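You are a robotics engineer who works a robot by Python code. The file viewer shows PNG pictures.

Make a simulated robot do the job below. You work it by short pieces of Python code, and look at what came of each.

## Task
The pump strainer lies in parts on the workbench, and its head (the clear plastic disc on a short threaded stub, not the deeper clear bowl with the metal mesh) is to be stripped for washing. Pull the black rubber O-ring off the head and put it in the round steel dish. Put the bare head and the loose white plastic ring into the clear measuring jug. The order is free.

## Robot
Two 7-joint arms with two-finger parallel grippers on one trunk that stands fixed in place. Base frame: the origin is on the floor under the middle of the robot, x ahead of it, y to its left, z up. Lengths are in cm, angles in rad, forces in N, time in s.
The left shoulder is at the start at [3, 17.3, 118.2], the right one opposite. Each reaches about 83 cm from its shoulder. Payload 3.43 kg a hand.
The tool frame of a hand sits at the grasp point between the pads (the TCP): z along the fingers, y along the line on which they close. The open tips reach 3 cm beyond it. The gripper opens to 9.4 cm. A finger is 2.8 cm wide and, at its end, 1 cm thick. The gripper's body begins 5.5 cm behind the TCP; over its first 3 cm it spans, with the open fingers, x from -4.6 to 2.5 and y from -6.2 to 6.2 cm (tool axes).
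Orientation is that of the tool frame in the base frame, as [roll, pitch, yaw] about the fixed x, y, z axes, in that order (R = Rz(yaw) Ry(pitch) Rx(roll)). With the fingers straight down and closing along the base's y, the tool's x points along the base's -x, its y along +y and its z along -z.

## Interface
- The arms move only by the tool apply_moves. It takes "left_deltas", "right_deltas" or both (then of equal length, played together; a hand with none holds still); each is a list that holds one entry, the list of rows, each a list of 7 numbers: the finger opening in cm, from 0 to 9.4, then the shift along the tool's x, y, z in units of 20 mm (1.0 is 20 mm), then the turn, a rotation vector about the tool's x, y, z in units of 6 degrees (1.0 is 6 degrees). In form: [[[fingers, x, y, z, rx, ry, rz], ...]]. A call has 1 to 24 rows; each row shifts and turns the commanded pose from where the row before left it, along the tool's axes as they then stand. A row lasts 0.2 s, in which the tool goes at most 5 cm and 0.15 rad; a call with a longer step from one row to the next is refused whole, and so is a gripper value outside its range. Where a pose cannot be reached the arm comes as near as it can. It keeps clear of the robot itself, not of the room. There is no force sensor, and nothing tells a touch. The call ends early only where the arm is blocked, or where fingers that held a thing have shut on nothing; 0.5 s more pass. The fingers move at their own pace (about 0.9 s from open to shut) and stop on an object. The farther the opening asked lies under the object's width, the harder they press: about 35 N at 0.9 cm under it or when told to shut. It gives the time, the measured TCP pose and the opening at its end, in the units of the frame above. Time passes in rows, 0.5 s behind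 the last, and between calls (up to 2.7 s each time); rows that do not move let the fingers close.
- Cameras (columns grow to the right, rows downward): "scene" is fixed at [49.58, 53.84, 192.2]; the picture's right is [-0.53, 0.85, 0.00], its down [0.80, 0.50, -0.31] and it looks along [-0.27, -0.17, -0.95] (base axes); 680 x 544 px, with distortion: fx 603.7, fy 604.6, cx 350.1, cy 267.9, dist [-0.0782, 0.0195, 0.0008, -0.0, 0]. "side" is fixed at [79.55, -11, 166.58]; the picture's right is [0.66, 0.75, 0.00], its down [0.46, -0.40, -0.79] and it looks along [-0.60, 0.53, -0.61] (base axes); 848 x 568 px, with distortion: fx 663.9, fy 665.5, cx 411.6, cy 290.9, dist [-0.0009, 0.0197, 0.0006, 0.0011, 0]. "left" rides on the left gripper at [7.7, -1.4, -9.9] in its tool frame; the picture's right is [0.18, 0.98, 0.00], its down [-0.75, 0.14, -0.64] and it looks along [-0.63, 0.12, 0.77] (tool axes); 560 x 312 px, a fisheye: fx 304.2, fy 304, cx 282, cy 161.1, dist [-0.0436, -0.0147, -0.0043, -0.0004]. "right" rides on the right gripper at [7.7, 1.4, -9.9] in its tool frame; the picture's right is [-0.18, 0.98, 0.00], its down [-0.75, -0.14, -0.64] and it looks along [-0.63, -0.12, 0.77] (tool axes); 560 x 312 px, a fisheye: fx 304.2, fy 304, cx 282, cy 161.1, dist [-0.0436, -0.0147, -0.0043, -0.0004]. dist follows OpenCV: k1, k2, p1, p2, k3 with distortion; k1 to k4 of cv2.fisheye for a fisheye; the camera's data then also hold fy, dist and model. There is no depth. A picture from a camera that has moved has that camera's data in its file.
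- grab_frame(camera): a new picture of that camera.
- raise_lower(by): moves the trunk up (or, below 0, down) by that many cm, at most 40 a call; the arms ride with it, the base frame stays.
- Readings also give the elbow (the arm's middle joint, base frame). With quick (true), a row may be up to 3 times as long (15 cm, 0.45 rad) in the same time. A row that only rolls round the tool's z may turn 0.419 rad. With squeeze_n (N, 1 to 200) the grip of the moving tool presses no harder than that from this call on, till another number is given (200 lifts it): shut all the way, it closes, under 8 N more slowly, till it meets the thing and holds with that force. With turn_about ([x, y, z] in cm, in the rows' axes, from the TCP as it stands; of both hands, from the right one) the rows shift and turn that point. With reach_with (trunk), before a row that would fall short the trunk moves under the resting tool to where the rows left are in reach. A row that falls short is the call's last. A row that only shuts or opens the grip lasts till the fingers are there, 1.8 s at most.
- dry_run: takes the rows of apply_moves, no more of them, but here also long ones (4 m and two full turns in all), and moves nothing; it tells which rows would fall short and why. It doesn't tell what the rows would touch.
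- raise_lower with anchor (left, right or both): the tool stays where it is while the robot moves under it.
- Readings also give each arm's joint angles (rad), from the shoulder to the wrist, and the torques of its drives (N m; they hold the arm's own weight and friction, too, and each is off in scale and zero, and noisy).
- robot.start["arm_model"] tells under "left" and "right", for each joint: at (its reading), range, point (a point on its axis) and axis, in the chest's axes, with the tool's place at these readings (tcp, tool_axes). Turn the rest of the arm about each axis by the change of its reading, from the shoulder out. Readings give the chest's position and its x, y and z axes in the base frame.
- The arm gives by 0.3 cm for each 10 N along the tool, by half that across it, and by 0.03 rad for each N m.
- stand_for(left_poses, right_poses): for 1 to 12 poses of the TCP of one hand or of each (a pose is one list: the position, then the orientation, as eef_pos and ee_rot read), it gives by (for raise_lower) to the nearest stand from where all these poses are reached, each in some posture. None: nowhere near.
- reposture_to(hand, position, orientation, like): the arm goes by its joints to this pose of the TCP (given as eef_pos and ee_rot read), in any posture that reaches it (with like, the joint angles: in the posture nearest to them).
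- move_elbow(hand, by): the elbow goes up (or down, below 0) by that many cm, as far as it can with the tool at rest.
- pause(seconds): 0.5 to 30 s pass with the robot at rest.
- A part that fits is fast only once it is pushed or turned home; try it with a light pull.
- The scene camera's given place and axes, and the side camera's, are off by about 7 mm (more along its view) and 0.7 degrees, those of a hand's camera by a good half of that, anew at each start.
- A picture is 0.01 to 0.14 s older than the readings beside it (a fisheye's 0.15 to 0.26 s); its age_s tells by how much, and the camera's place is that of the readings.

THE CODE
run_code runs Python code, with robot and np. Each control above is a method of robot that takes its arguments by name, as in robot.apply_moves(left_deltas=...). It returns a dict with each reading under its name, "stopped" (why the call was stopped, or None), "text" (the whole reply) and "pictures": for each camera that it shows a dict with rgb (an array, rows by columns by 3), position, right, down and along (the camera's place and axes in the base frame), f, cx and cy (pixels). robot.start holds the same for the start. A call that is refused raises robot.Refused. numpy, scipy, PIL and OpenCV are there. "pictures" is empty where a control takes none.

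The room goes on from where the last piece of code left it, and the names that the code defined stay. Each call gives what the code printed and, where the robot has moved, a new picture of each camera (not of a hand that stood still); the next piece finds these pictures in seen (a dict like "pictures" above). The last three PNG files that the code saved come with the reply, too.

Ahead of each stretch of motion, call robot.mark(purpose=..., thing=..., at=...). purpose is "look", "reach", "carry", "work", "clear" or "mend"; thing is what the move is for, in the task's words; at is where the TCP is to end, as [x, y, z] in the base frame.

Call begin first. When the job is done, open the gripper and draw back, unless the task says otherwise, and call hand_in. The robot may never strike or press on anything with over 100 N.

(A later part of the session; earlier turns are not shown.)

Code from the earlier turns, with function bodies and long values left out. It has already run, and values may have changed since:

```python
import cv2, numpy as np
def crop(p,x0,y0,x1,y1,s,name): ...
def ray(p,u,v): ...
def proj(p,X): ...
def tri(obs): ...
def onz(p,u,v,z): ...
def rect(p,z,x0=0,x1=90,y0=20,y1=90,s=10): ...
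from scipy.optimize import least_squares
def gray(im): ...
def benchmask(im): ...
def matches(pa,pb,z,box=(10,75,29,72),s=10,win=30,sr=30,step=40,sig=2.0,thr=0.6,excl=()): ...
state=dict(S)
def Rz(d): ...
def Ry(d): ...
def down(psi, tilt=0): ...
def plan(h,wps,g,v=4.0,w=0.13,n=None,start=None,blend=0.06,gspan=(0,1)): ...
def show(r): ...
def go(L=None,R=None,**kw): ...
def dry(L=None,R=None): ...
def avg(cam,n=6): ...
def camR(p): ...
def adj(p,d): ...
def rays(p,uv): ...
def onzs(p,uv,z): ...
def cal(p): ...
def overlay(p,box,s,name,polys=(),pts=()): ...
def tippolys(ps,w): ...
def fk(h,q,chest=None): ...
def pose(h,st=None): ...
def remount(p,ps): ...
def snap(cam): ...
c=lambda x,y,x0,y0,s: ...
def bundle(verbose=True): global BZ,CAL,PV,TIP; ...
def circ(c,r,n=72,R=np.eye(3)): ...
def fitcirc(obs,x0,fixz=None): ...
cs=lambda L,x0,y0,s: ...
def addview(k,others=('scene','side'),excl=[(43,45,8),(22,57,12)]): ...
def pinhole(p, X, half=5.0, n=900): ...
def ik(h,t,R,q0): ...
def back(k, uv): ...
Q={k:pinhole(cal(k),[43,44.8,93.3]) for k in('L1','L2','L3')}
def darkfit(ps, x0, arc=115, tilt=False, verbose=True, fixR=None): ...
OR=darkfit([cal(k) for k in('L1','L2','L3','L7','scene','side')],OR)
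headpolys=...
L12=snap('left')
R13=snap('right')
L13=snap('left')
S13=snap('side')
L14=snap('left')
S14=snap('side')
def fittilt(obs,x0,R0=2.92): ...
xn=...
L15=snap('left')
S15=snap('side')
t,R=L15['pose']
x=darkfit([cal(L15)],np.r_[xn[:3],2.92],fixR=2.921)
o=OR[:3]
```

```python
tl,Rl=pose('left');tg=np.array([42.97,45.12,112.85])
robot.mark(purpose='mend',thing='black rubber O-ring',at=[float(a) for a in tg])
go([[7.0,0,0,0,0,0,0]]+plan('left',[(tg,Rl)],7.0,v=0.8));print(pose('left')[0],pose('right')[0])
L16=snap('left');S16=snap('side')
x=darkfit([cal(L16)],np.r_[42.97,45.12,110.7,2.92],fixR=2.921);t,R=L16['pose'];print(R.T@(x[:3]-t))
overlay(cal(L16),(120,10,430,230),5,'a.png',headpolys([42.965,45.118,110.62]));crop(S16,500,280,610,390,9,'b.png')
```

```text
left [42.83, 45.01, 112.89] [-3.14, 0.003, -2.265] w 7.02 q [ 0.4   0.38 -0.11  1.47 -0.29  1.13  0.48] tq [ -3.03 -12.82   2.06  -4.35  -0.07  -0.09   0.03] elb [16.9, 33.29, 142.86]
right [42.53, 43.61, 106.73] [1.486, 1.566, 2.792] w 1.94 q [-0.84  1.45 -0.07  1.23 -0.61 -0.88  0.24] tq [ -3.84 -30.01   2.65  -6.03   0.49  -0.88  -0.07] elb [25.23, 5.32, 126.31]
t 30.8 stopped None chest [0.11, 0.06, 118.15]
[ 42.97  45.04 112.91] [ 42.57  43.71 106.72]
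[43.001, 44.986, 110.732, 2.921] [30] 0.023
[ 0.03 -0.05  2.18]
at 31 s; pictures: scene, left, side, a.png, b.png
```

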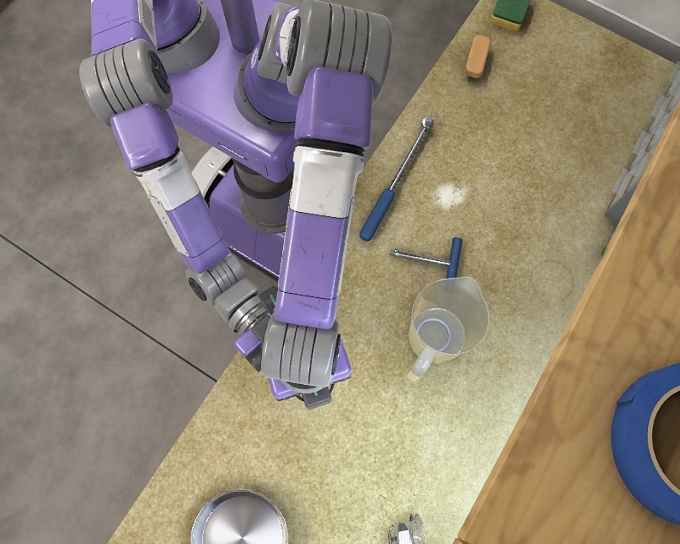

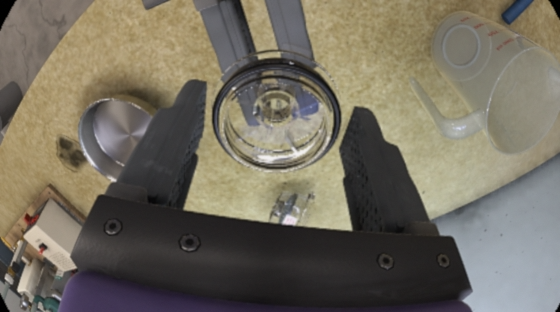

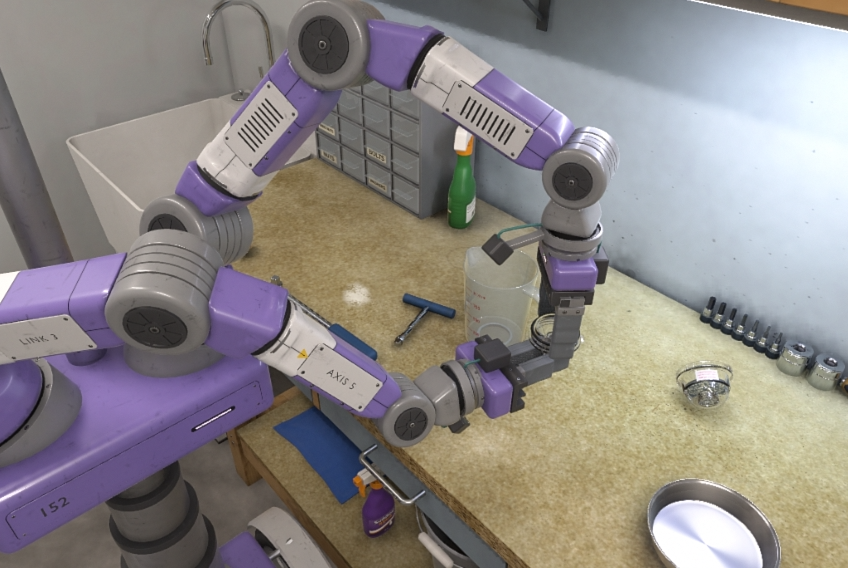

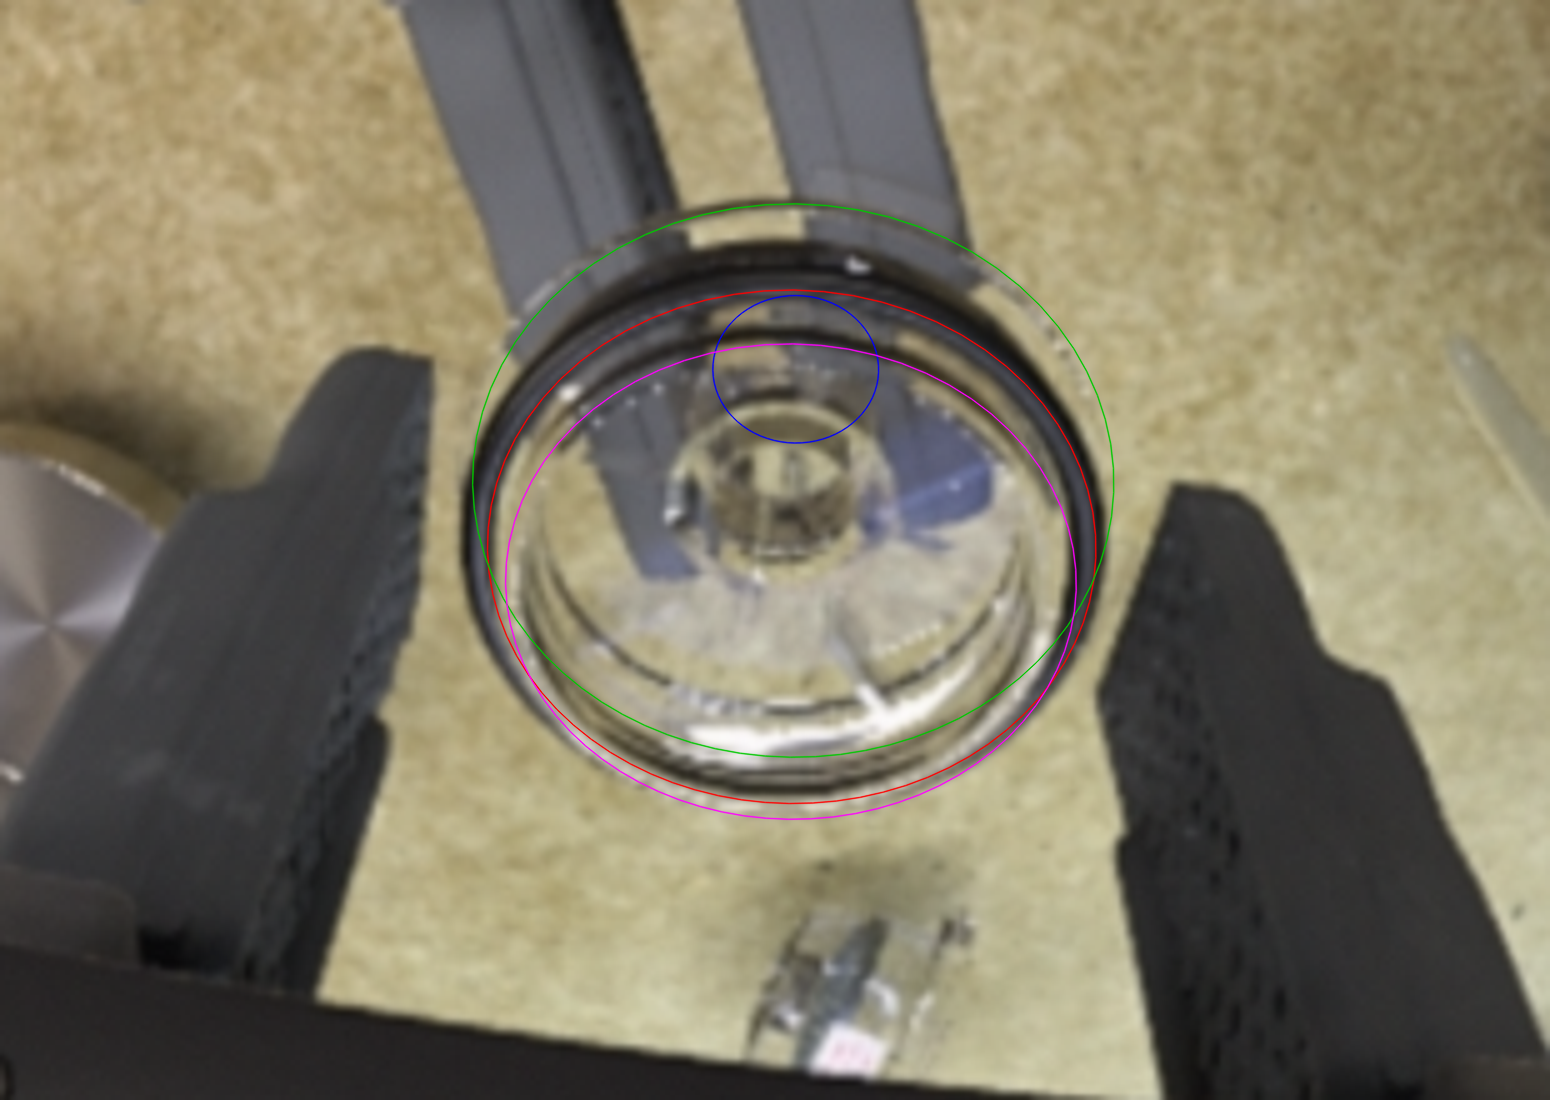

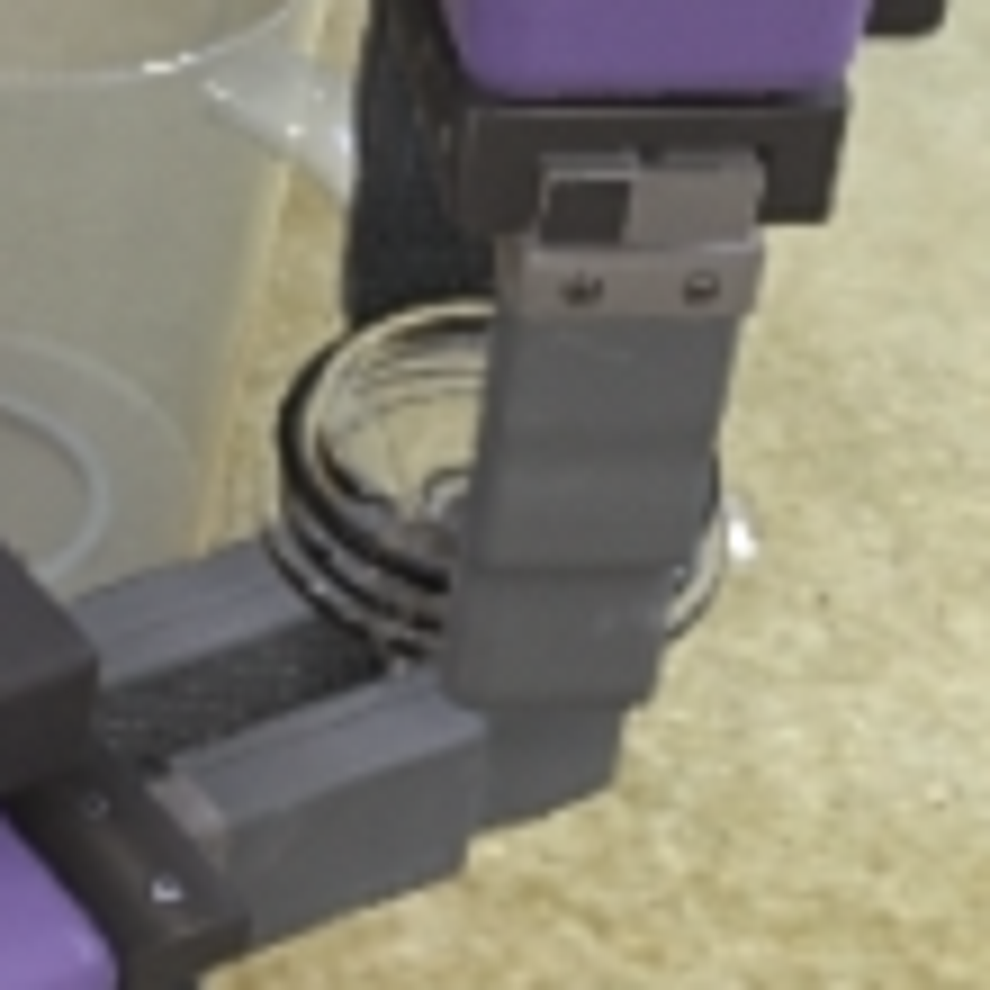

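```python
go([[0,0,0,0,0,0,0]],squeeze_n=25)
L17=snap('left')
if 5.8<state['left_width']<6.25:
    tl,Rl=pose('left')
    robot.mark(purpose='work',thing='black rubber O-ring',at=[float(a) for a in tl+[0,0,3]])
    go(plan('left',[(tl+[0,0,0.7],Rl)],0,v=0.4));print(pose('left')[0],pose('right')[0])
L18=snap('left');S18=snap('side');R18=snap('right')
for L in(L17,L18):
    t,R=L['pose'];x=darkfit([cal(L)],np.r_[t+R@[0,0,2.2],2.92],fixR=2.921);print(R.T@(x[:3]-t))
crop(L17,160,20,400,200,5,'a.png');crop(L18,160,20,400,200,5,'b.png');crop(S18,500,280,610,390,9,'c.png')
```

```text
left [42.84, 45.01, 112.88] [-3.14, 0.003, -2.265] w 6.04 q [ 0.4   0.38 -0.11  1.47 -0.29  1.13  0.48] tq [ -2.97 -12.88   2.07  -4.22  -0.01  -0.03  -0.06] elb [16.85, 33.22, 142.67]
right [42.52, 43.61, 106.73] [1.511, 1.569, 2.814] w 1.94 q [-0.84  1.45 -0.07  1.23 -0.61 -0.88  0.24] tq [ -4.06 -30.02   2.69  -6.52   0.55  -0.89  -0.02] elb [25.23, 5.32, 126.31]
t 31.8 stopped None chest [0.11, 0.05, 118.15]
left [42.88, 45.05, 113.57] [-3.136, 0.004, -2.266] w 5.31 q [ 0.4   0.38 -0.11  1.46 -0.29  1.15  0.48] tq [ -2.3  -13.46   1.71  -4.88  -0.12   0.    -0.03] elb [16.71, 32.92, 143.1]
right [42.51, 43.61, 106.73] [1.619, 1.566, 2.924] w 1.94 q [-0.84  1.45 -0.07  1.23 -0.61 -0.87  0.24] tq [ -3.88 -30.15   1.73  -6.07   0.81  -0.73  -0.02] elb [25.23, 5.32, 126.31]
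t 33.3 stopped None chest [0.11, 0.05, 118.15]
[ 43.02  45.01 113.55] [ 42.55  43.7  106.67]
[42.98, 45.079, 110.93, 2.921] [12] 0.024
[ 0.03 -0.03  1.92]
[43.028, 45.006, 111.353, 2.921] [] 0.0
[0.  0.  2.2]
at 33 s; pictures: scene, right, left, side, a.png, b.png, c.png
```

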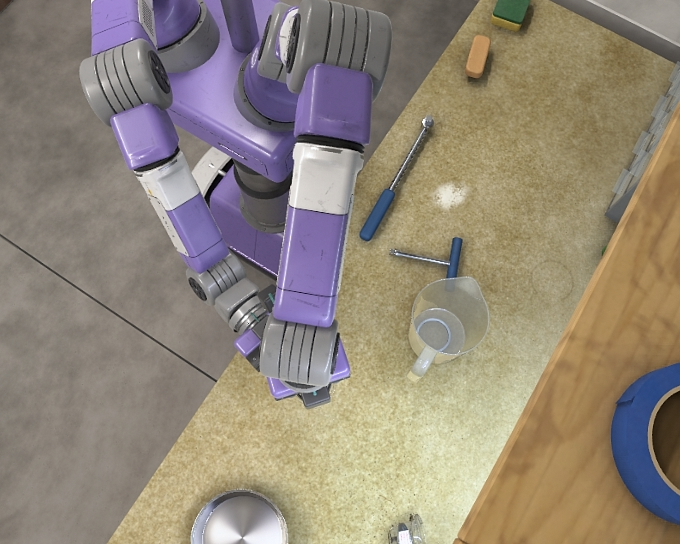

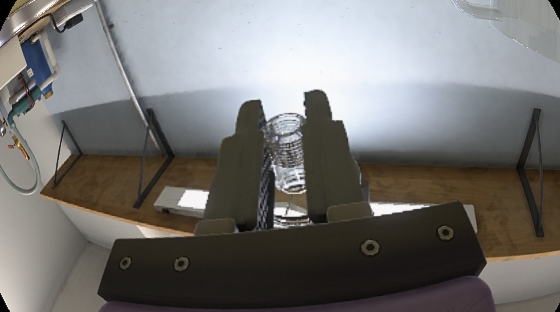

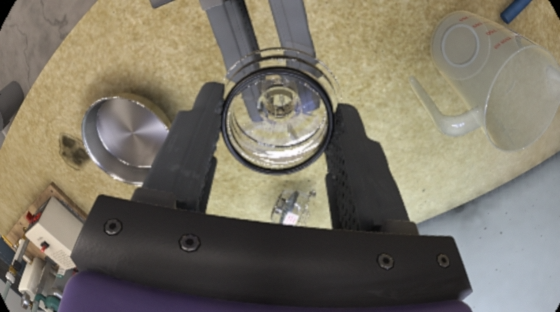

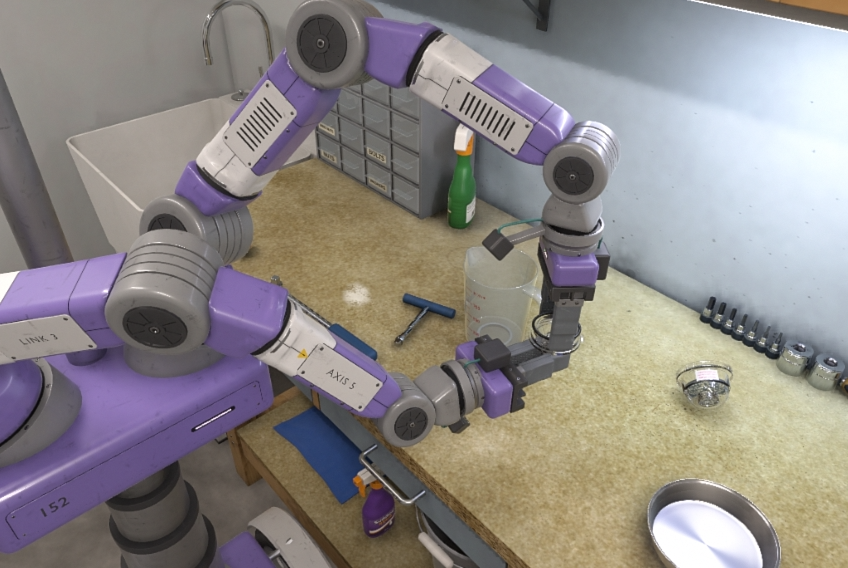

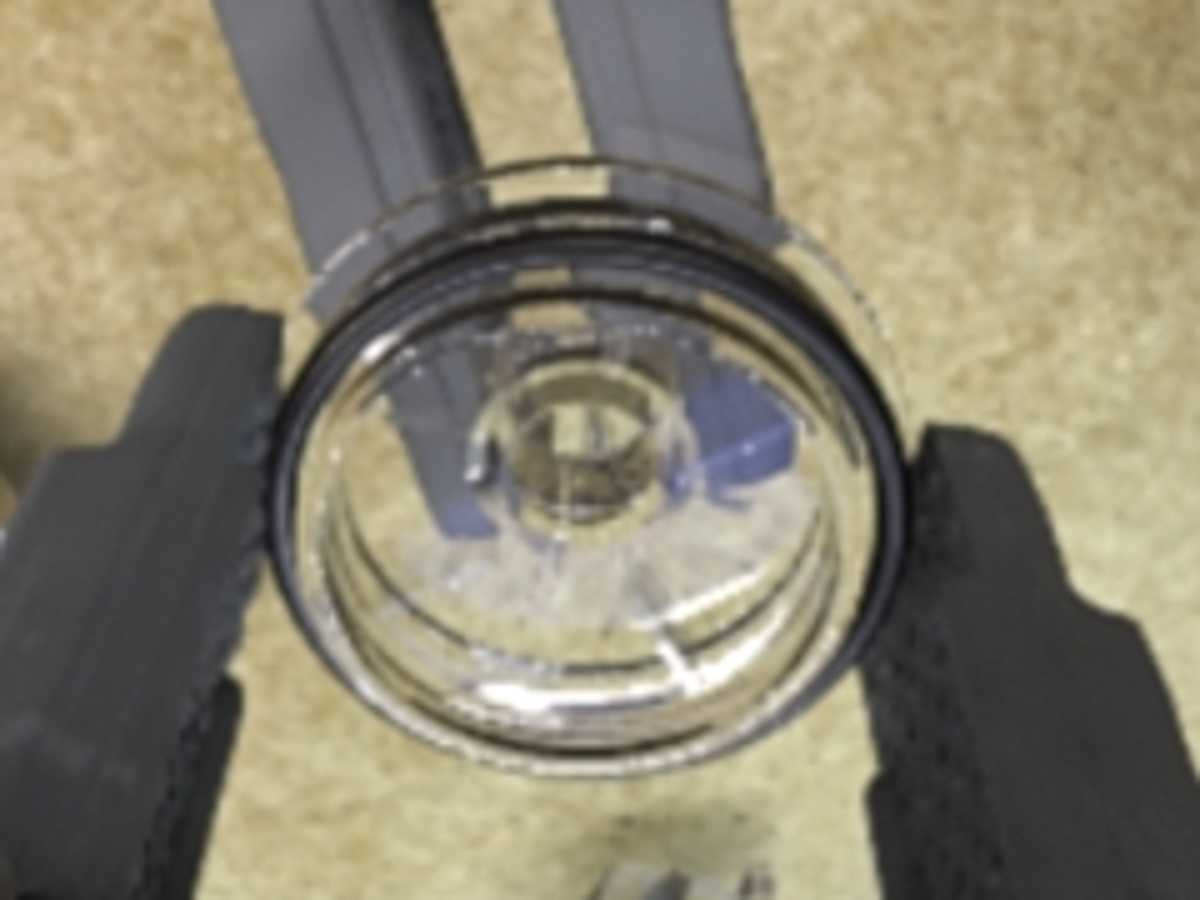

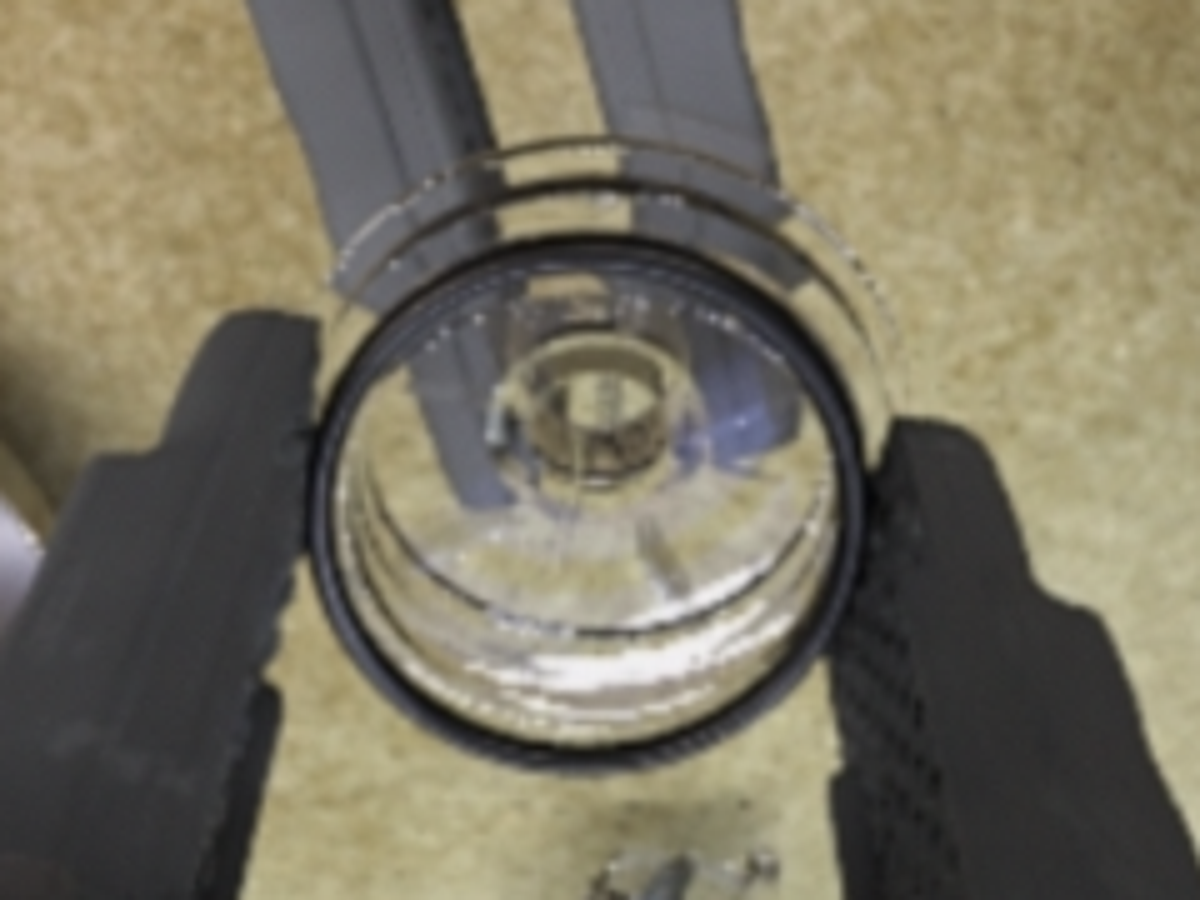

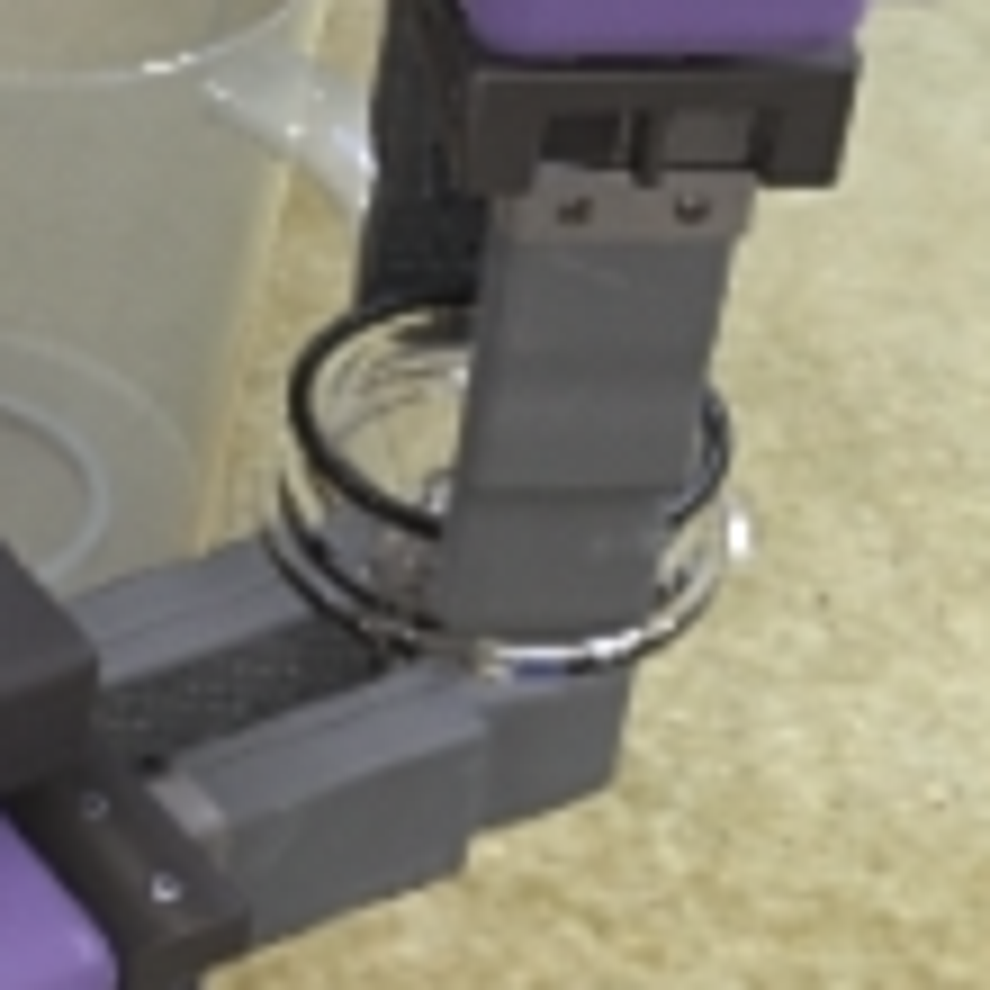

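```python
L19=snap('left');S19=snap('side')
crop(L19,190,30,370,190,7,'a.png');crop(S19,520,300,595,365,14,'b.png')
t,R=L19['pose']
uv=cs([(320,500),(340,410),(400,325),(480,272),(590,250),(690,272),(780,335),(835,420),(855,510),(835,615),(770,695),(680,745),(570,762),(470,738),(385,675),(335,590)],160,20,5)
for zt in(1.7,2.0,2.3):
    X=(onzs(cal(L19),uv,t[2]-zt)-t)@R
    print(zt,X[:,:2].min(0),X[:,:2].max(0),'perim/2pi',np.linalg.norm(X-np.roll(X,1,0),axis=1).sum()*1.0065/2/np.pi)
X=onzs(cal(L19),uv,t[2]-2.0);X2=onzs(cal(L19),uv,t[2]-2.3)
overlay(cal(S19),(520,300,595,365),14,'c.png',[X,X2,circ([42.97,45.1,111.2],2.65)])
```

```text
1.7 [-2.57 -2.46] [2.96 2.47] perim/2pi 2.6192983040003552
2.0 [-2.83 -2.5 ] [2.84 2.56] perim/2pi 2.687107936596765
2.3 [-3.1  -2.53] [2.72 2.66] perim/2pi 2.7549175691931764
at 34 s; pictures: a.png, b.png, c.png
```

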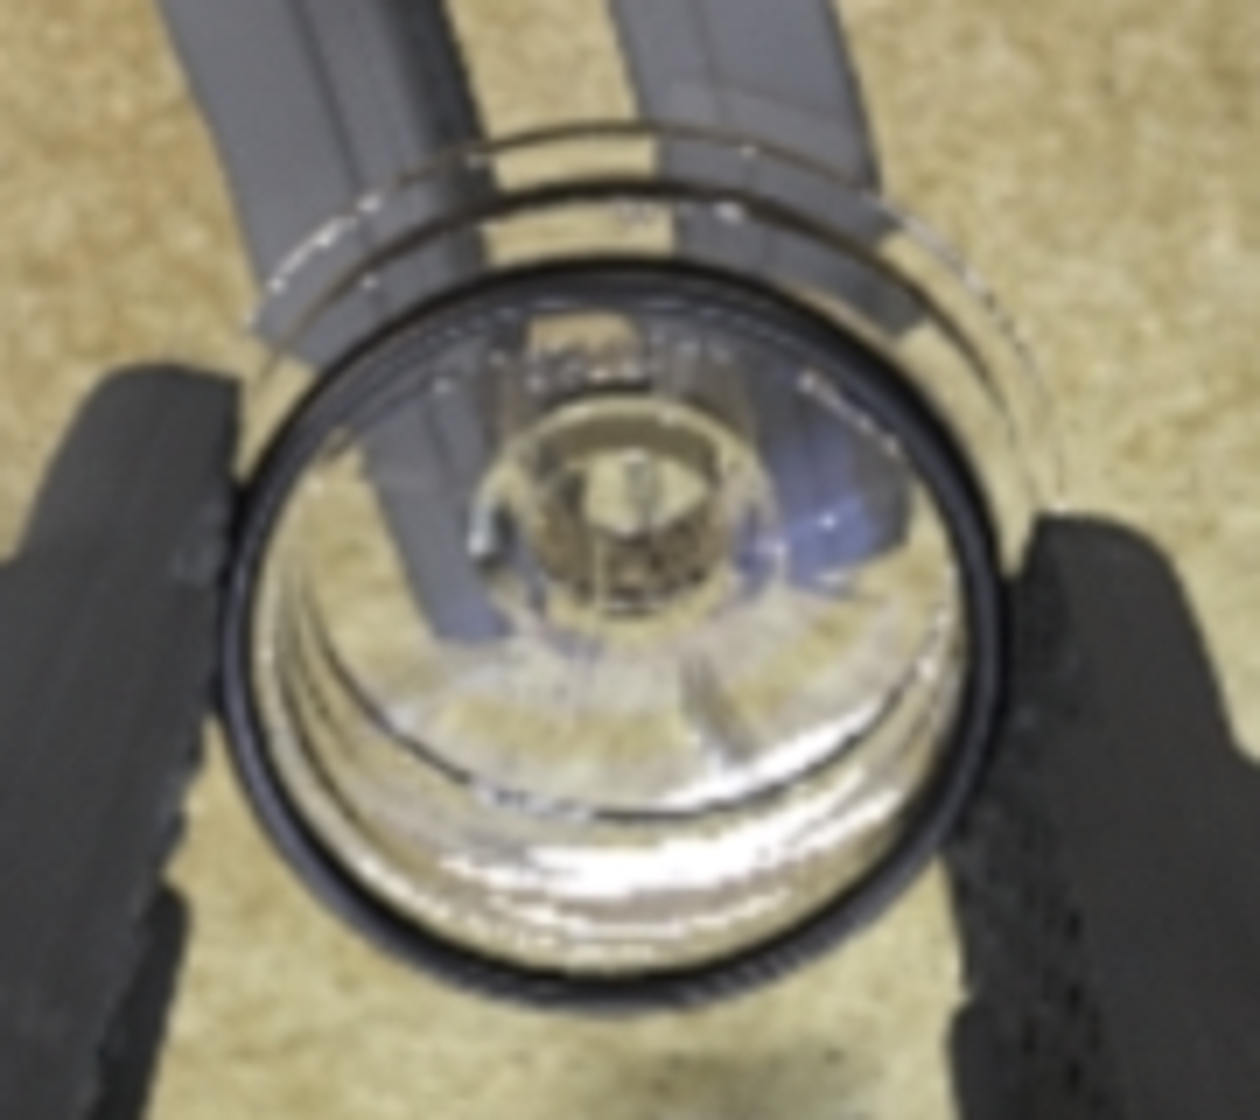

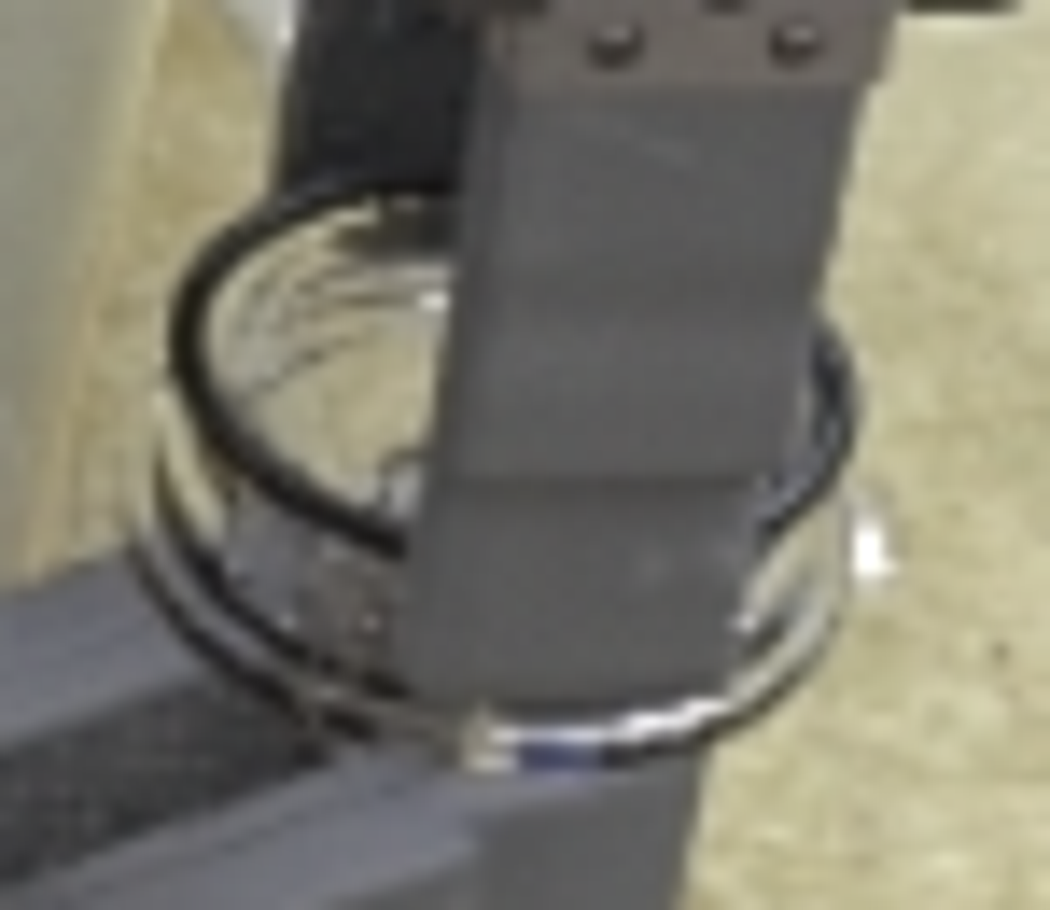

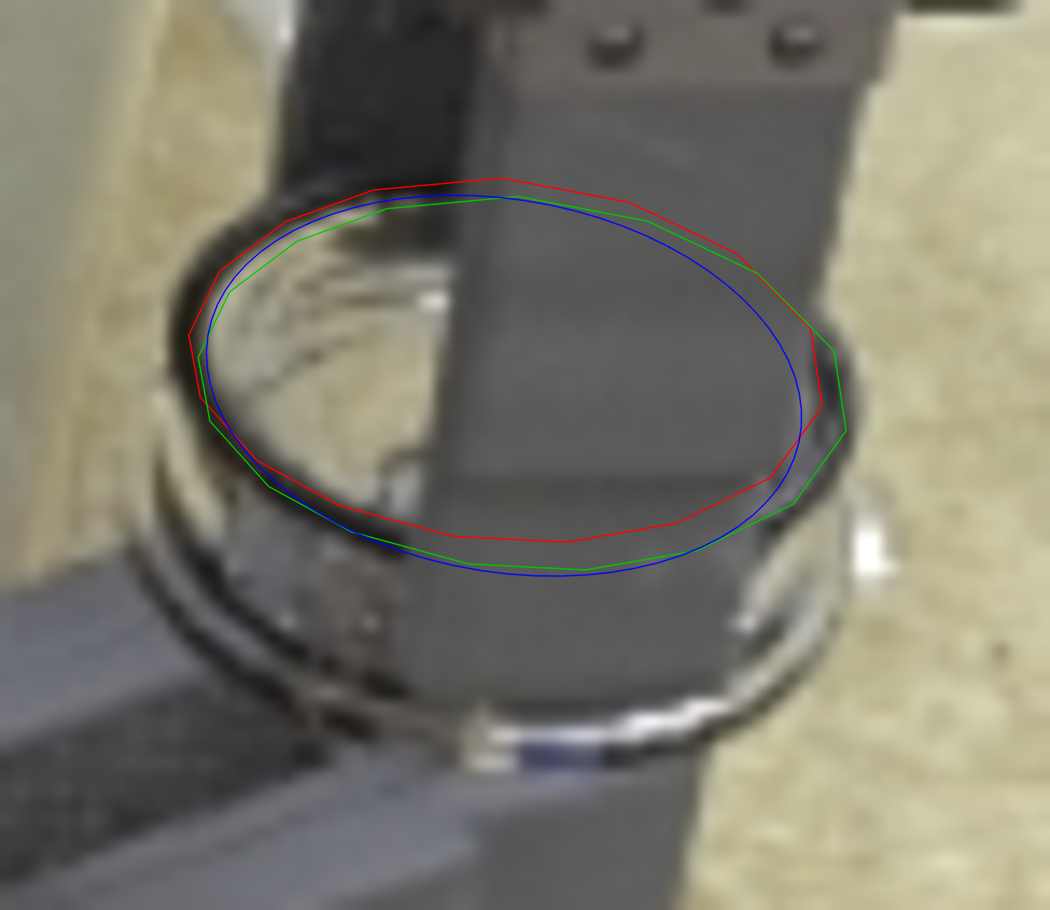

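```python
tl,Rl=pose('left')
robot.mark(purpose='work',thing='black rubber O-ring',at=[float(a) for a in tl+[0,0,1.6]])
go([[4.7,0,0,0,0,0,0]]+plan('left',[(tl+[0,0,1.6],Rl)],4.7,v=0.45),squeeze_n=3);print(pose('left')[0],pose('right')[0])
L20=snap('left');S20=snap('side')
crop(L20,180,20,380,200,6,'a.png');crop(S20,510,285,605,370,11,'b.png')
```

```text
left [42.82, 45.09, 115.24] [-3.135, 0.005, -2.269] w 4.69 q [ 0.39  0.36 -0.1   1.43 -0.29  1.19  0.47] tq [ -3.01 -12.72   2.07  -4.44  -0.02  -0.02   0.  ] elb [16.45, 32.8, 143.19]
right [42.53, 43.6, 106.73] [1.474, 1.567, 2.777] w 1.94 q [-0.84  1.45 -0.07  1.23 -0.61 -0.88  0.24] tq [ -3.84 -29.85   2.6   -6.17   0.44  -0.83  -0.09] elb [25.23, 5.32, 126.31]
t 36.1 stopped stopped in row 7 (left hand): the held thing left the tool; the commanded pose is now the measured one chest [0.11, 0.05, 118.15]
[ 43.    45.1  115.23] [ 42.57  43.7  106.72]
at 36 s; pictures: scene, right, left, side, a.png, b.png
```

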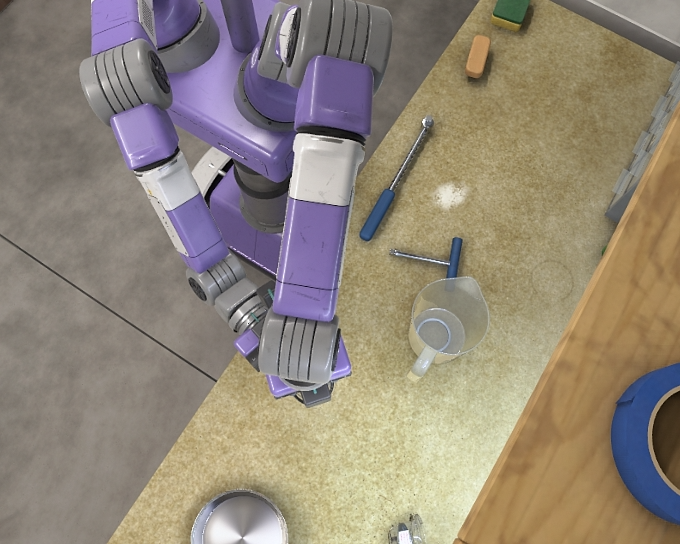

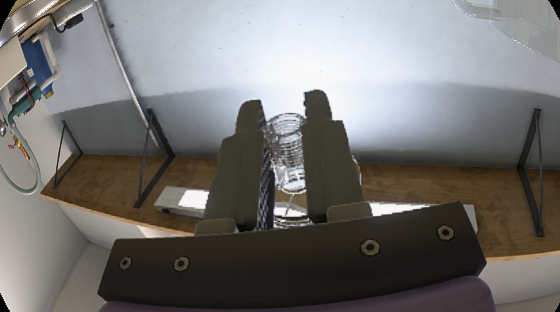

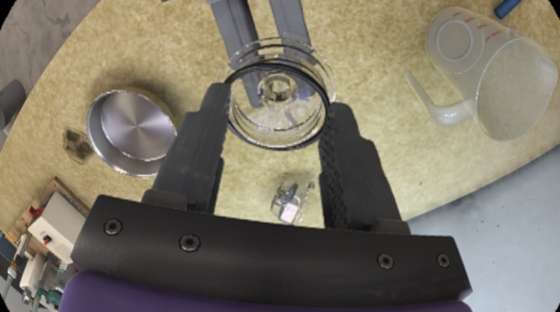

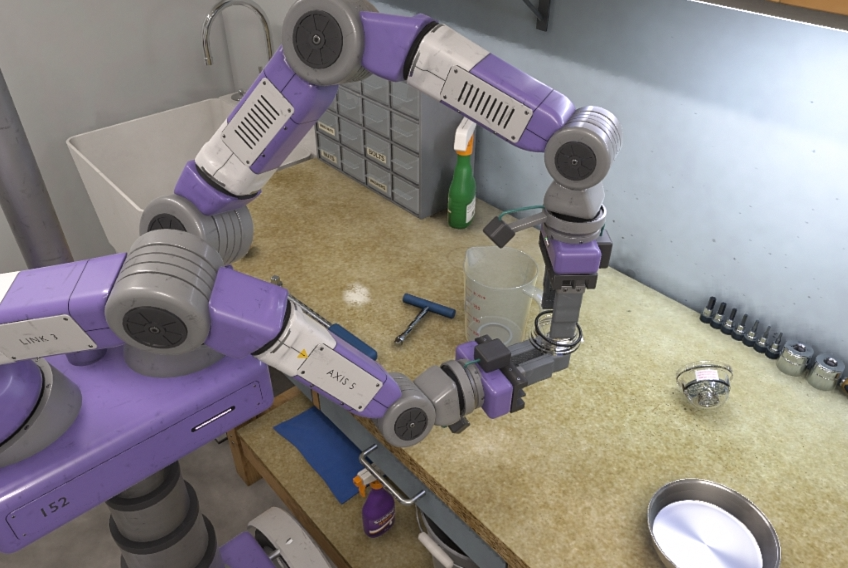

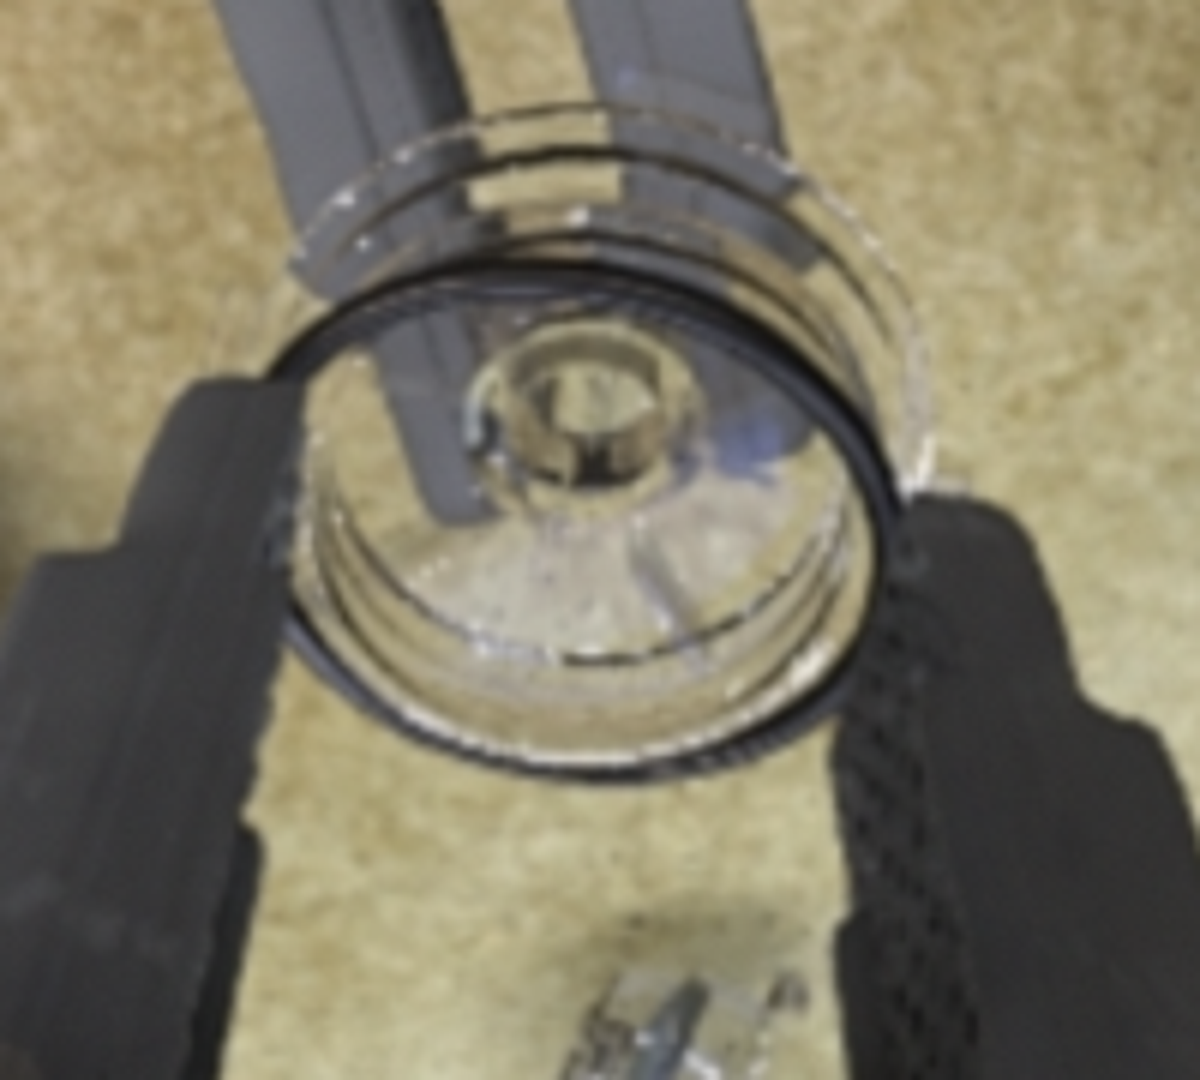

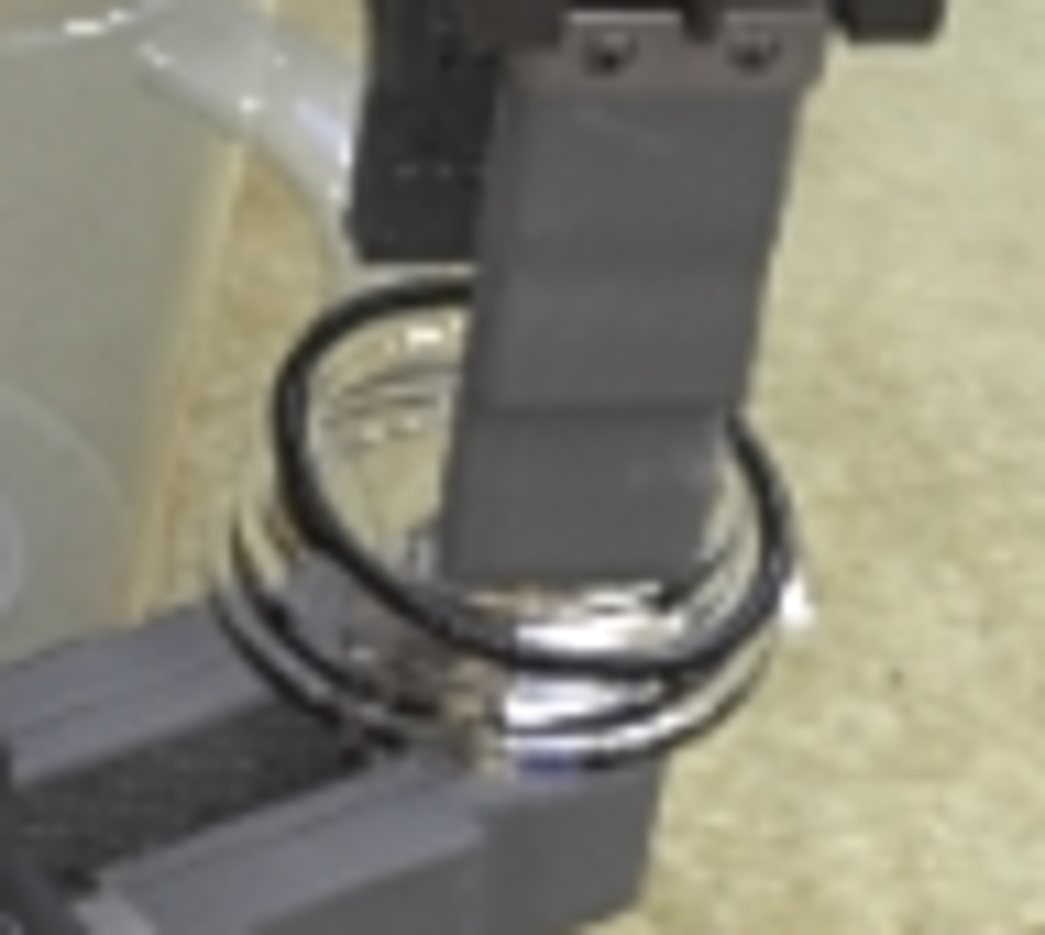

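```python
L21=snap('left');S21=snap('side');R21=snap('right')
crop(L21,180,20,380,200,6,'a.png');crop(S21,510,285,605,370,11,'b.png')
```

```text
at 36 s; pictures: a.png, b.png
```

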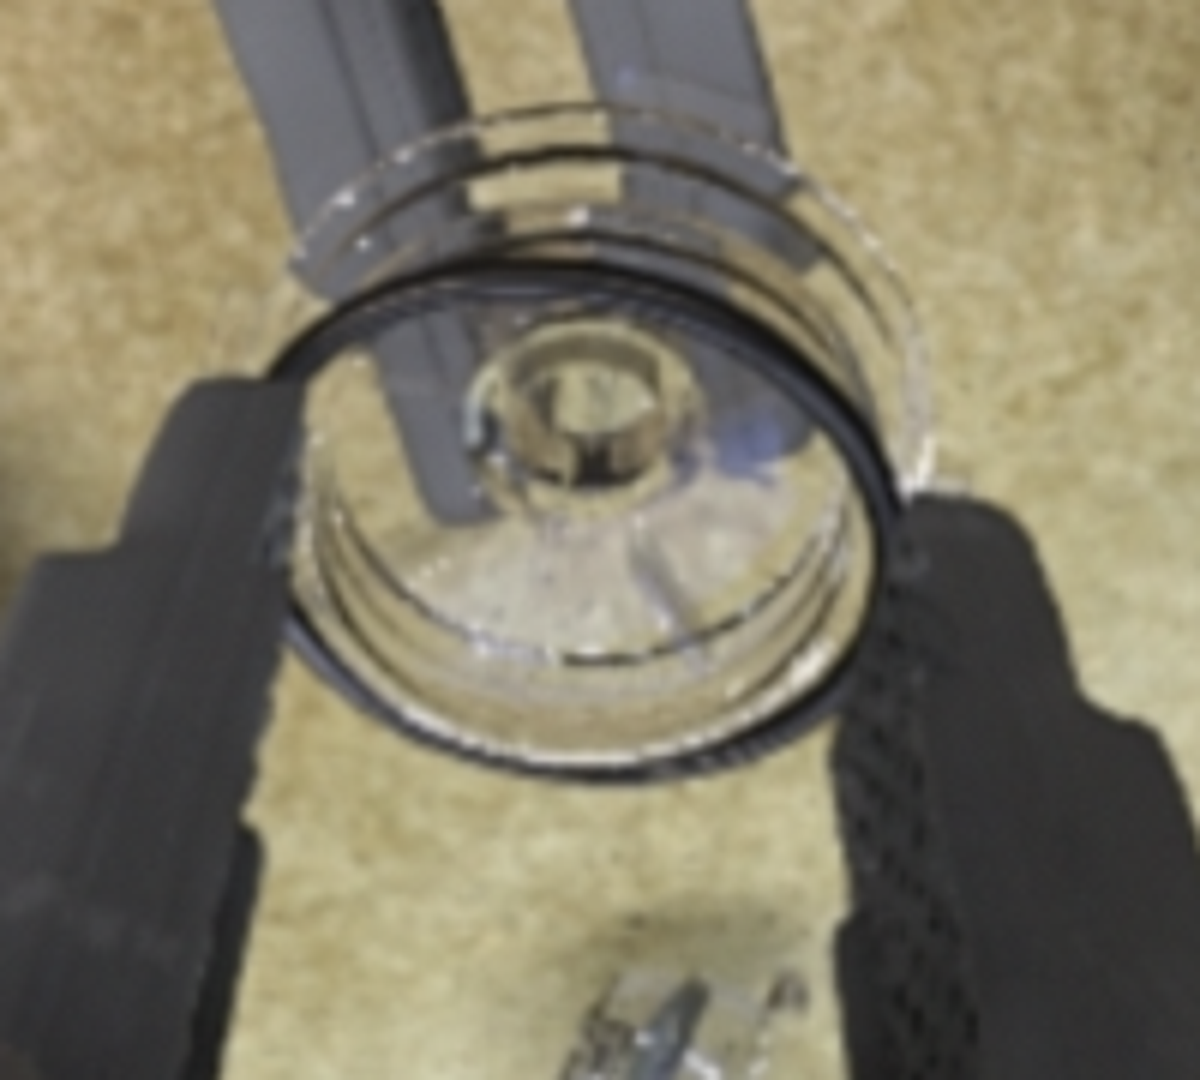

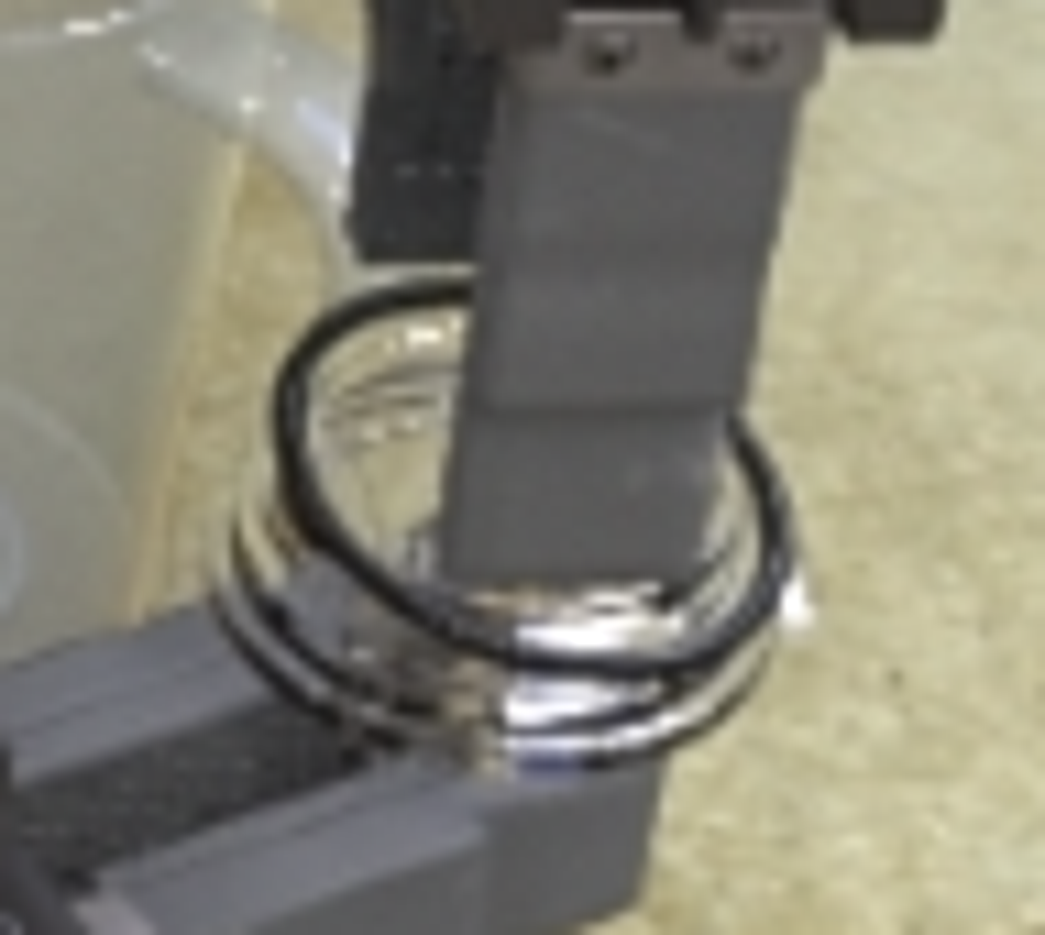

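```python
uvL=cs([(283,372),(320,333),(380,297),(450,276),(530,270),(610,278),(690,303),(770,350),(840,425),(880,490),(888,560),(865,645),(820,700),(750,745),(680,768),(600,775),(520,768),(440,745),(370,705),(320,660),(290,620)],180,20,6)
uvS=cs([(465,291),(410,295),(350,318),(305,365),(290,420),(300,490),(335,550),(400,603),(470,643),(540,662),(620,670),(690,664),(745,628),(775,570),(775,510),(755,455),(732,425)],510,285,11)
ob=[(cal(L21),uvL),(cal(S21),uvS)]
xt=fittilt(ob,[43.2,45.1,111.3],R0=2.72)
def curve(x,a):
    r=x[3]+x[4]*np.cos(2*a)+x[5]*np.sin(2*a)+x[6]*np.cos(3*a)+x[7]*np.sin(3*a)
    z=x[2]+x[8]*np.cos(a)+x[9]*np.sin(a)+x[10]*np.cos(2*a)+x[11]*np.sin(2*a)
    return np.stack([x[0]+r*np.cos(a),x[1]+r*np.sin(a),z],1)
def fitcurve(ob,x0,reg=0.3):
    a=np.linspace(0,2*np.pi,1440,endpoint=False)
    def f(x):
        C=curve(x,a);T=np.roll(C,-1,0)-np.roll(C,1,0);r=[]
        for p,uv in ob:
            o=np.array(p['position'])
            for d in rays(p,uv):
                i=np.linalg.norm(np.cross(C-o,d),axis=1).argmin();n=np.cross(T[i],d);r.append((C[i]-o)@n/np.linalg.norm(n))
        return np.r_[r,reg*x[[4,5,10,11]],3*reg*x[6:8]]
    s=least_squares(f,np.r_[x0,2.72,np.zeros(8)],diff_step=None);print(s.x,np.sqrt(np.mean(s.fun**2)));return s.x
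xc=fitcurve(ob,xt[:3])
a=np.radians(np.arange(0,360,15));C=curve(xc,a);HX=np.array([42.97,45.1])
for ai,X in zip(a,C): print(round(np.degrees(ai)),X,'r from head axis',np.hypot(*(X[:2]-HX)).round(2))
pl=[curve(xc,np.linspace(0,2*np.pi,72)),circ([*HX,111.22],2.66),circ([*HX,109.45],3.3)]
overlay(cal(L21),(180,20,380,200),6,'a.png',pl);overlay(cal(S21),(510,285,605,370),11,'b.png',pl+tippolys(L21['pose'],4.69))
```

```text
[ 43.37  45.15 111.28] tilt deg [11.93 -3.62] rms 0.115
[ 43.35  45.22 111.23   2.81   0.01  -0.02   0.04   0.01  -0.61  -0.03
   0.04   0.08] 0.041375537484967174
0 [ 46.22  45.22 110.65] r from head axis 3.25
15 [ 46.1   45.96 110.7 ] r from head axis 3.24
30 [ 45.78  46.62 110.77] r from head axis 3.2
45 [ 45.31  47.18 110.85] r from head axis 3.13
60 [ 44.73  47.6  110.95] r from head axis 3.06
75 [ 44.07  47.89 111.05] r from head axis 3.0
90 [ 43.35  48.02 111.16] r from head axis 2.94
105 [ 42.62  47.96 111.28] r from head axis 2.88
120 [ 41.92  47.7  111.42] r from head axis 2.8
135 [ 41.33  47.25 111.56] r from head axis 2.7
150 [ 40.89  46.64 111.69] r from head axis 2.59
165 [ 40.64  45.95 111.8 ] r from head axis 2.48
180 [ 40.56  45.22 111.87] r from head axis 2.41
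195 [ 40.66  44.5  111.89] r from head axis 2.38
210 [ 40.93  43.82 111.86] r from head axis 2.4
225 [ 41.37  43.23 111.76] r from head axis 2.46
240 [ 41.94  42.77 111.6 ] r from head axis 2.54
255 [ 42.62  42.49 111.42] r from head axis 2.63
270 [ 43.35  42.41 111.21] r from head axis 2.72
285 [ 44.08  42.52 111.02] r from head axis 2.81
300 [ 44.75  42.8  110.86] r from head axis 2.91
315 [ 45.34  43.23 110.73] r from head axis 3.02
330 [ 45.81  43.8  110.66] r from head axis 3.12
345 [ 46.11  44.48 110.64] r from head axis 3.2
at 36 s; pictures: a.png, b.png
```

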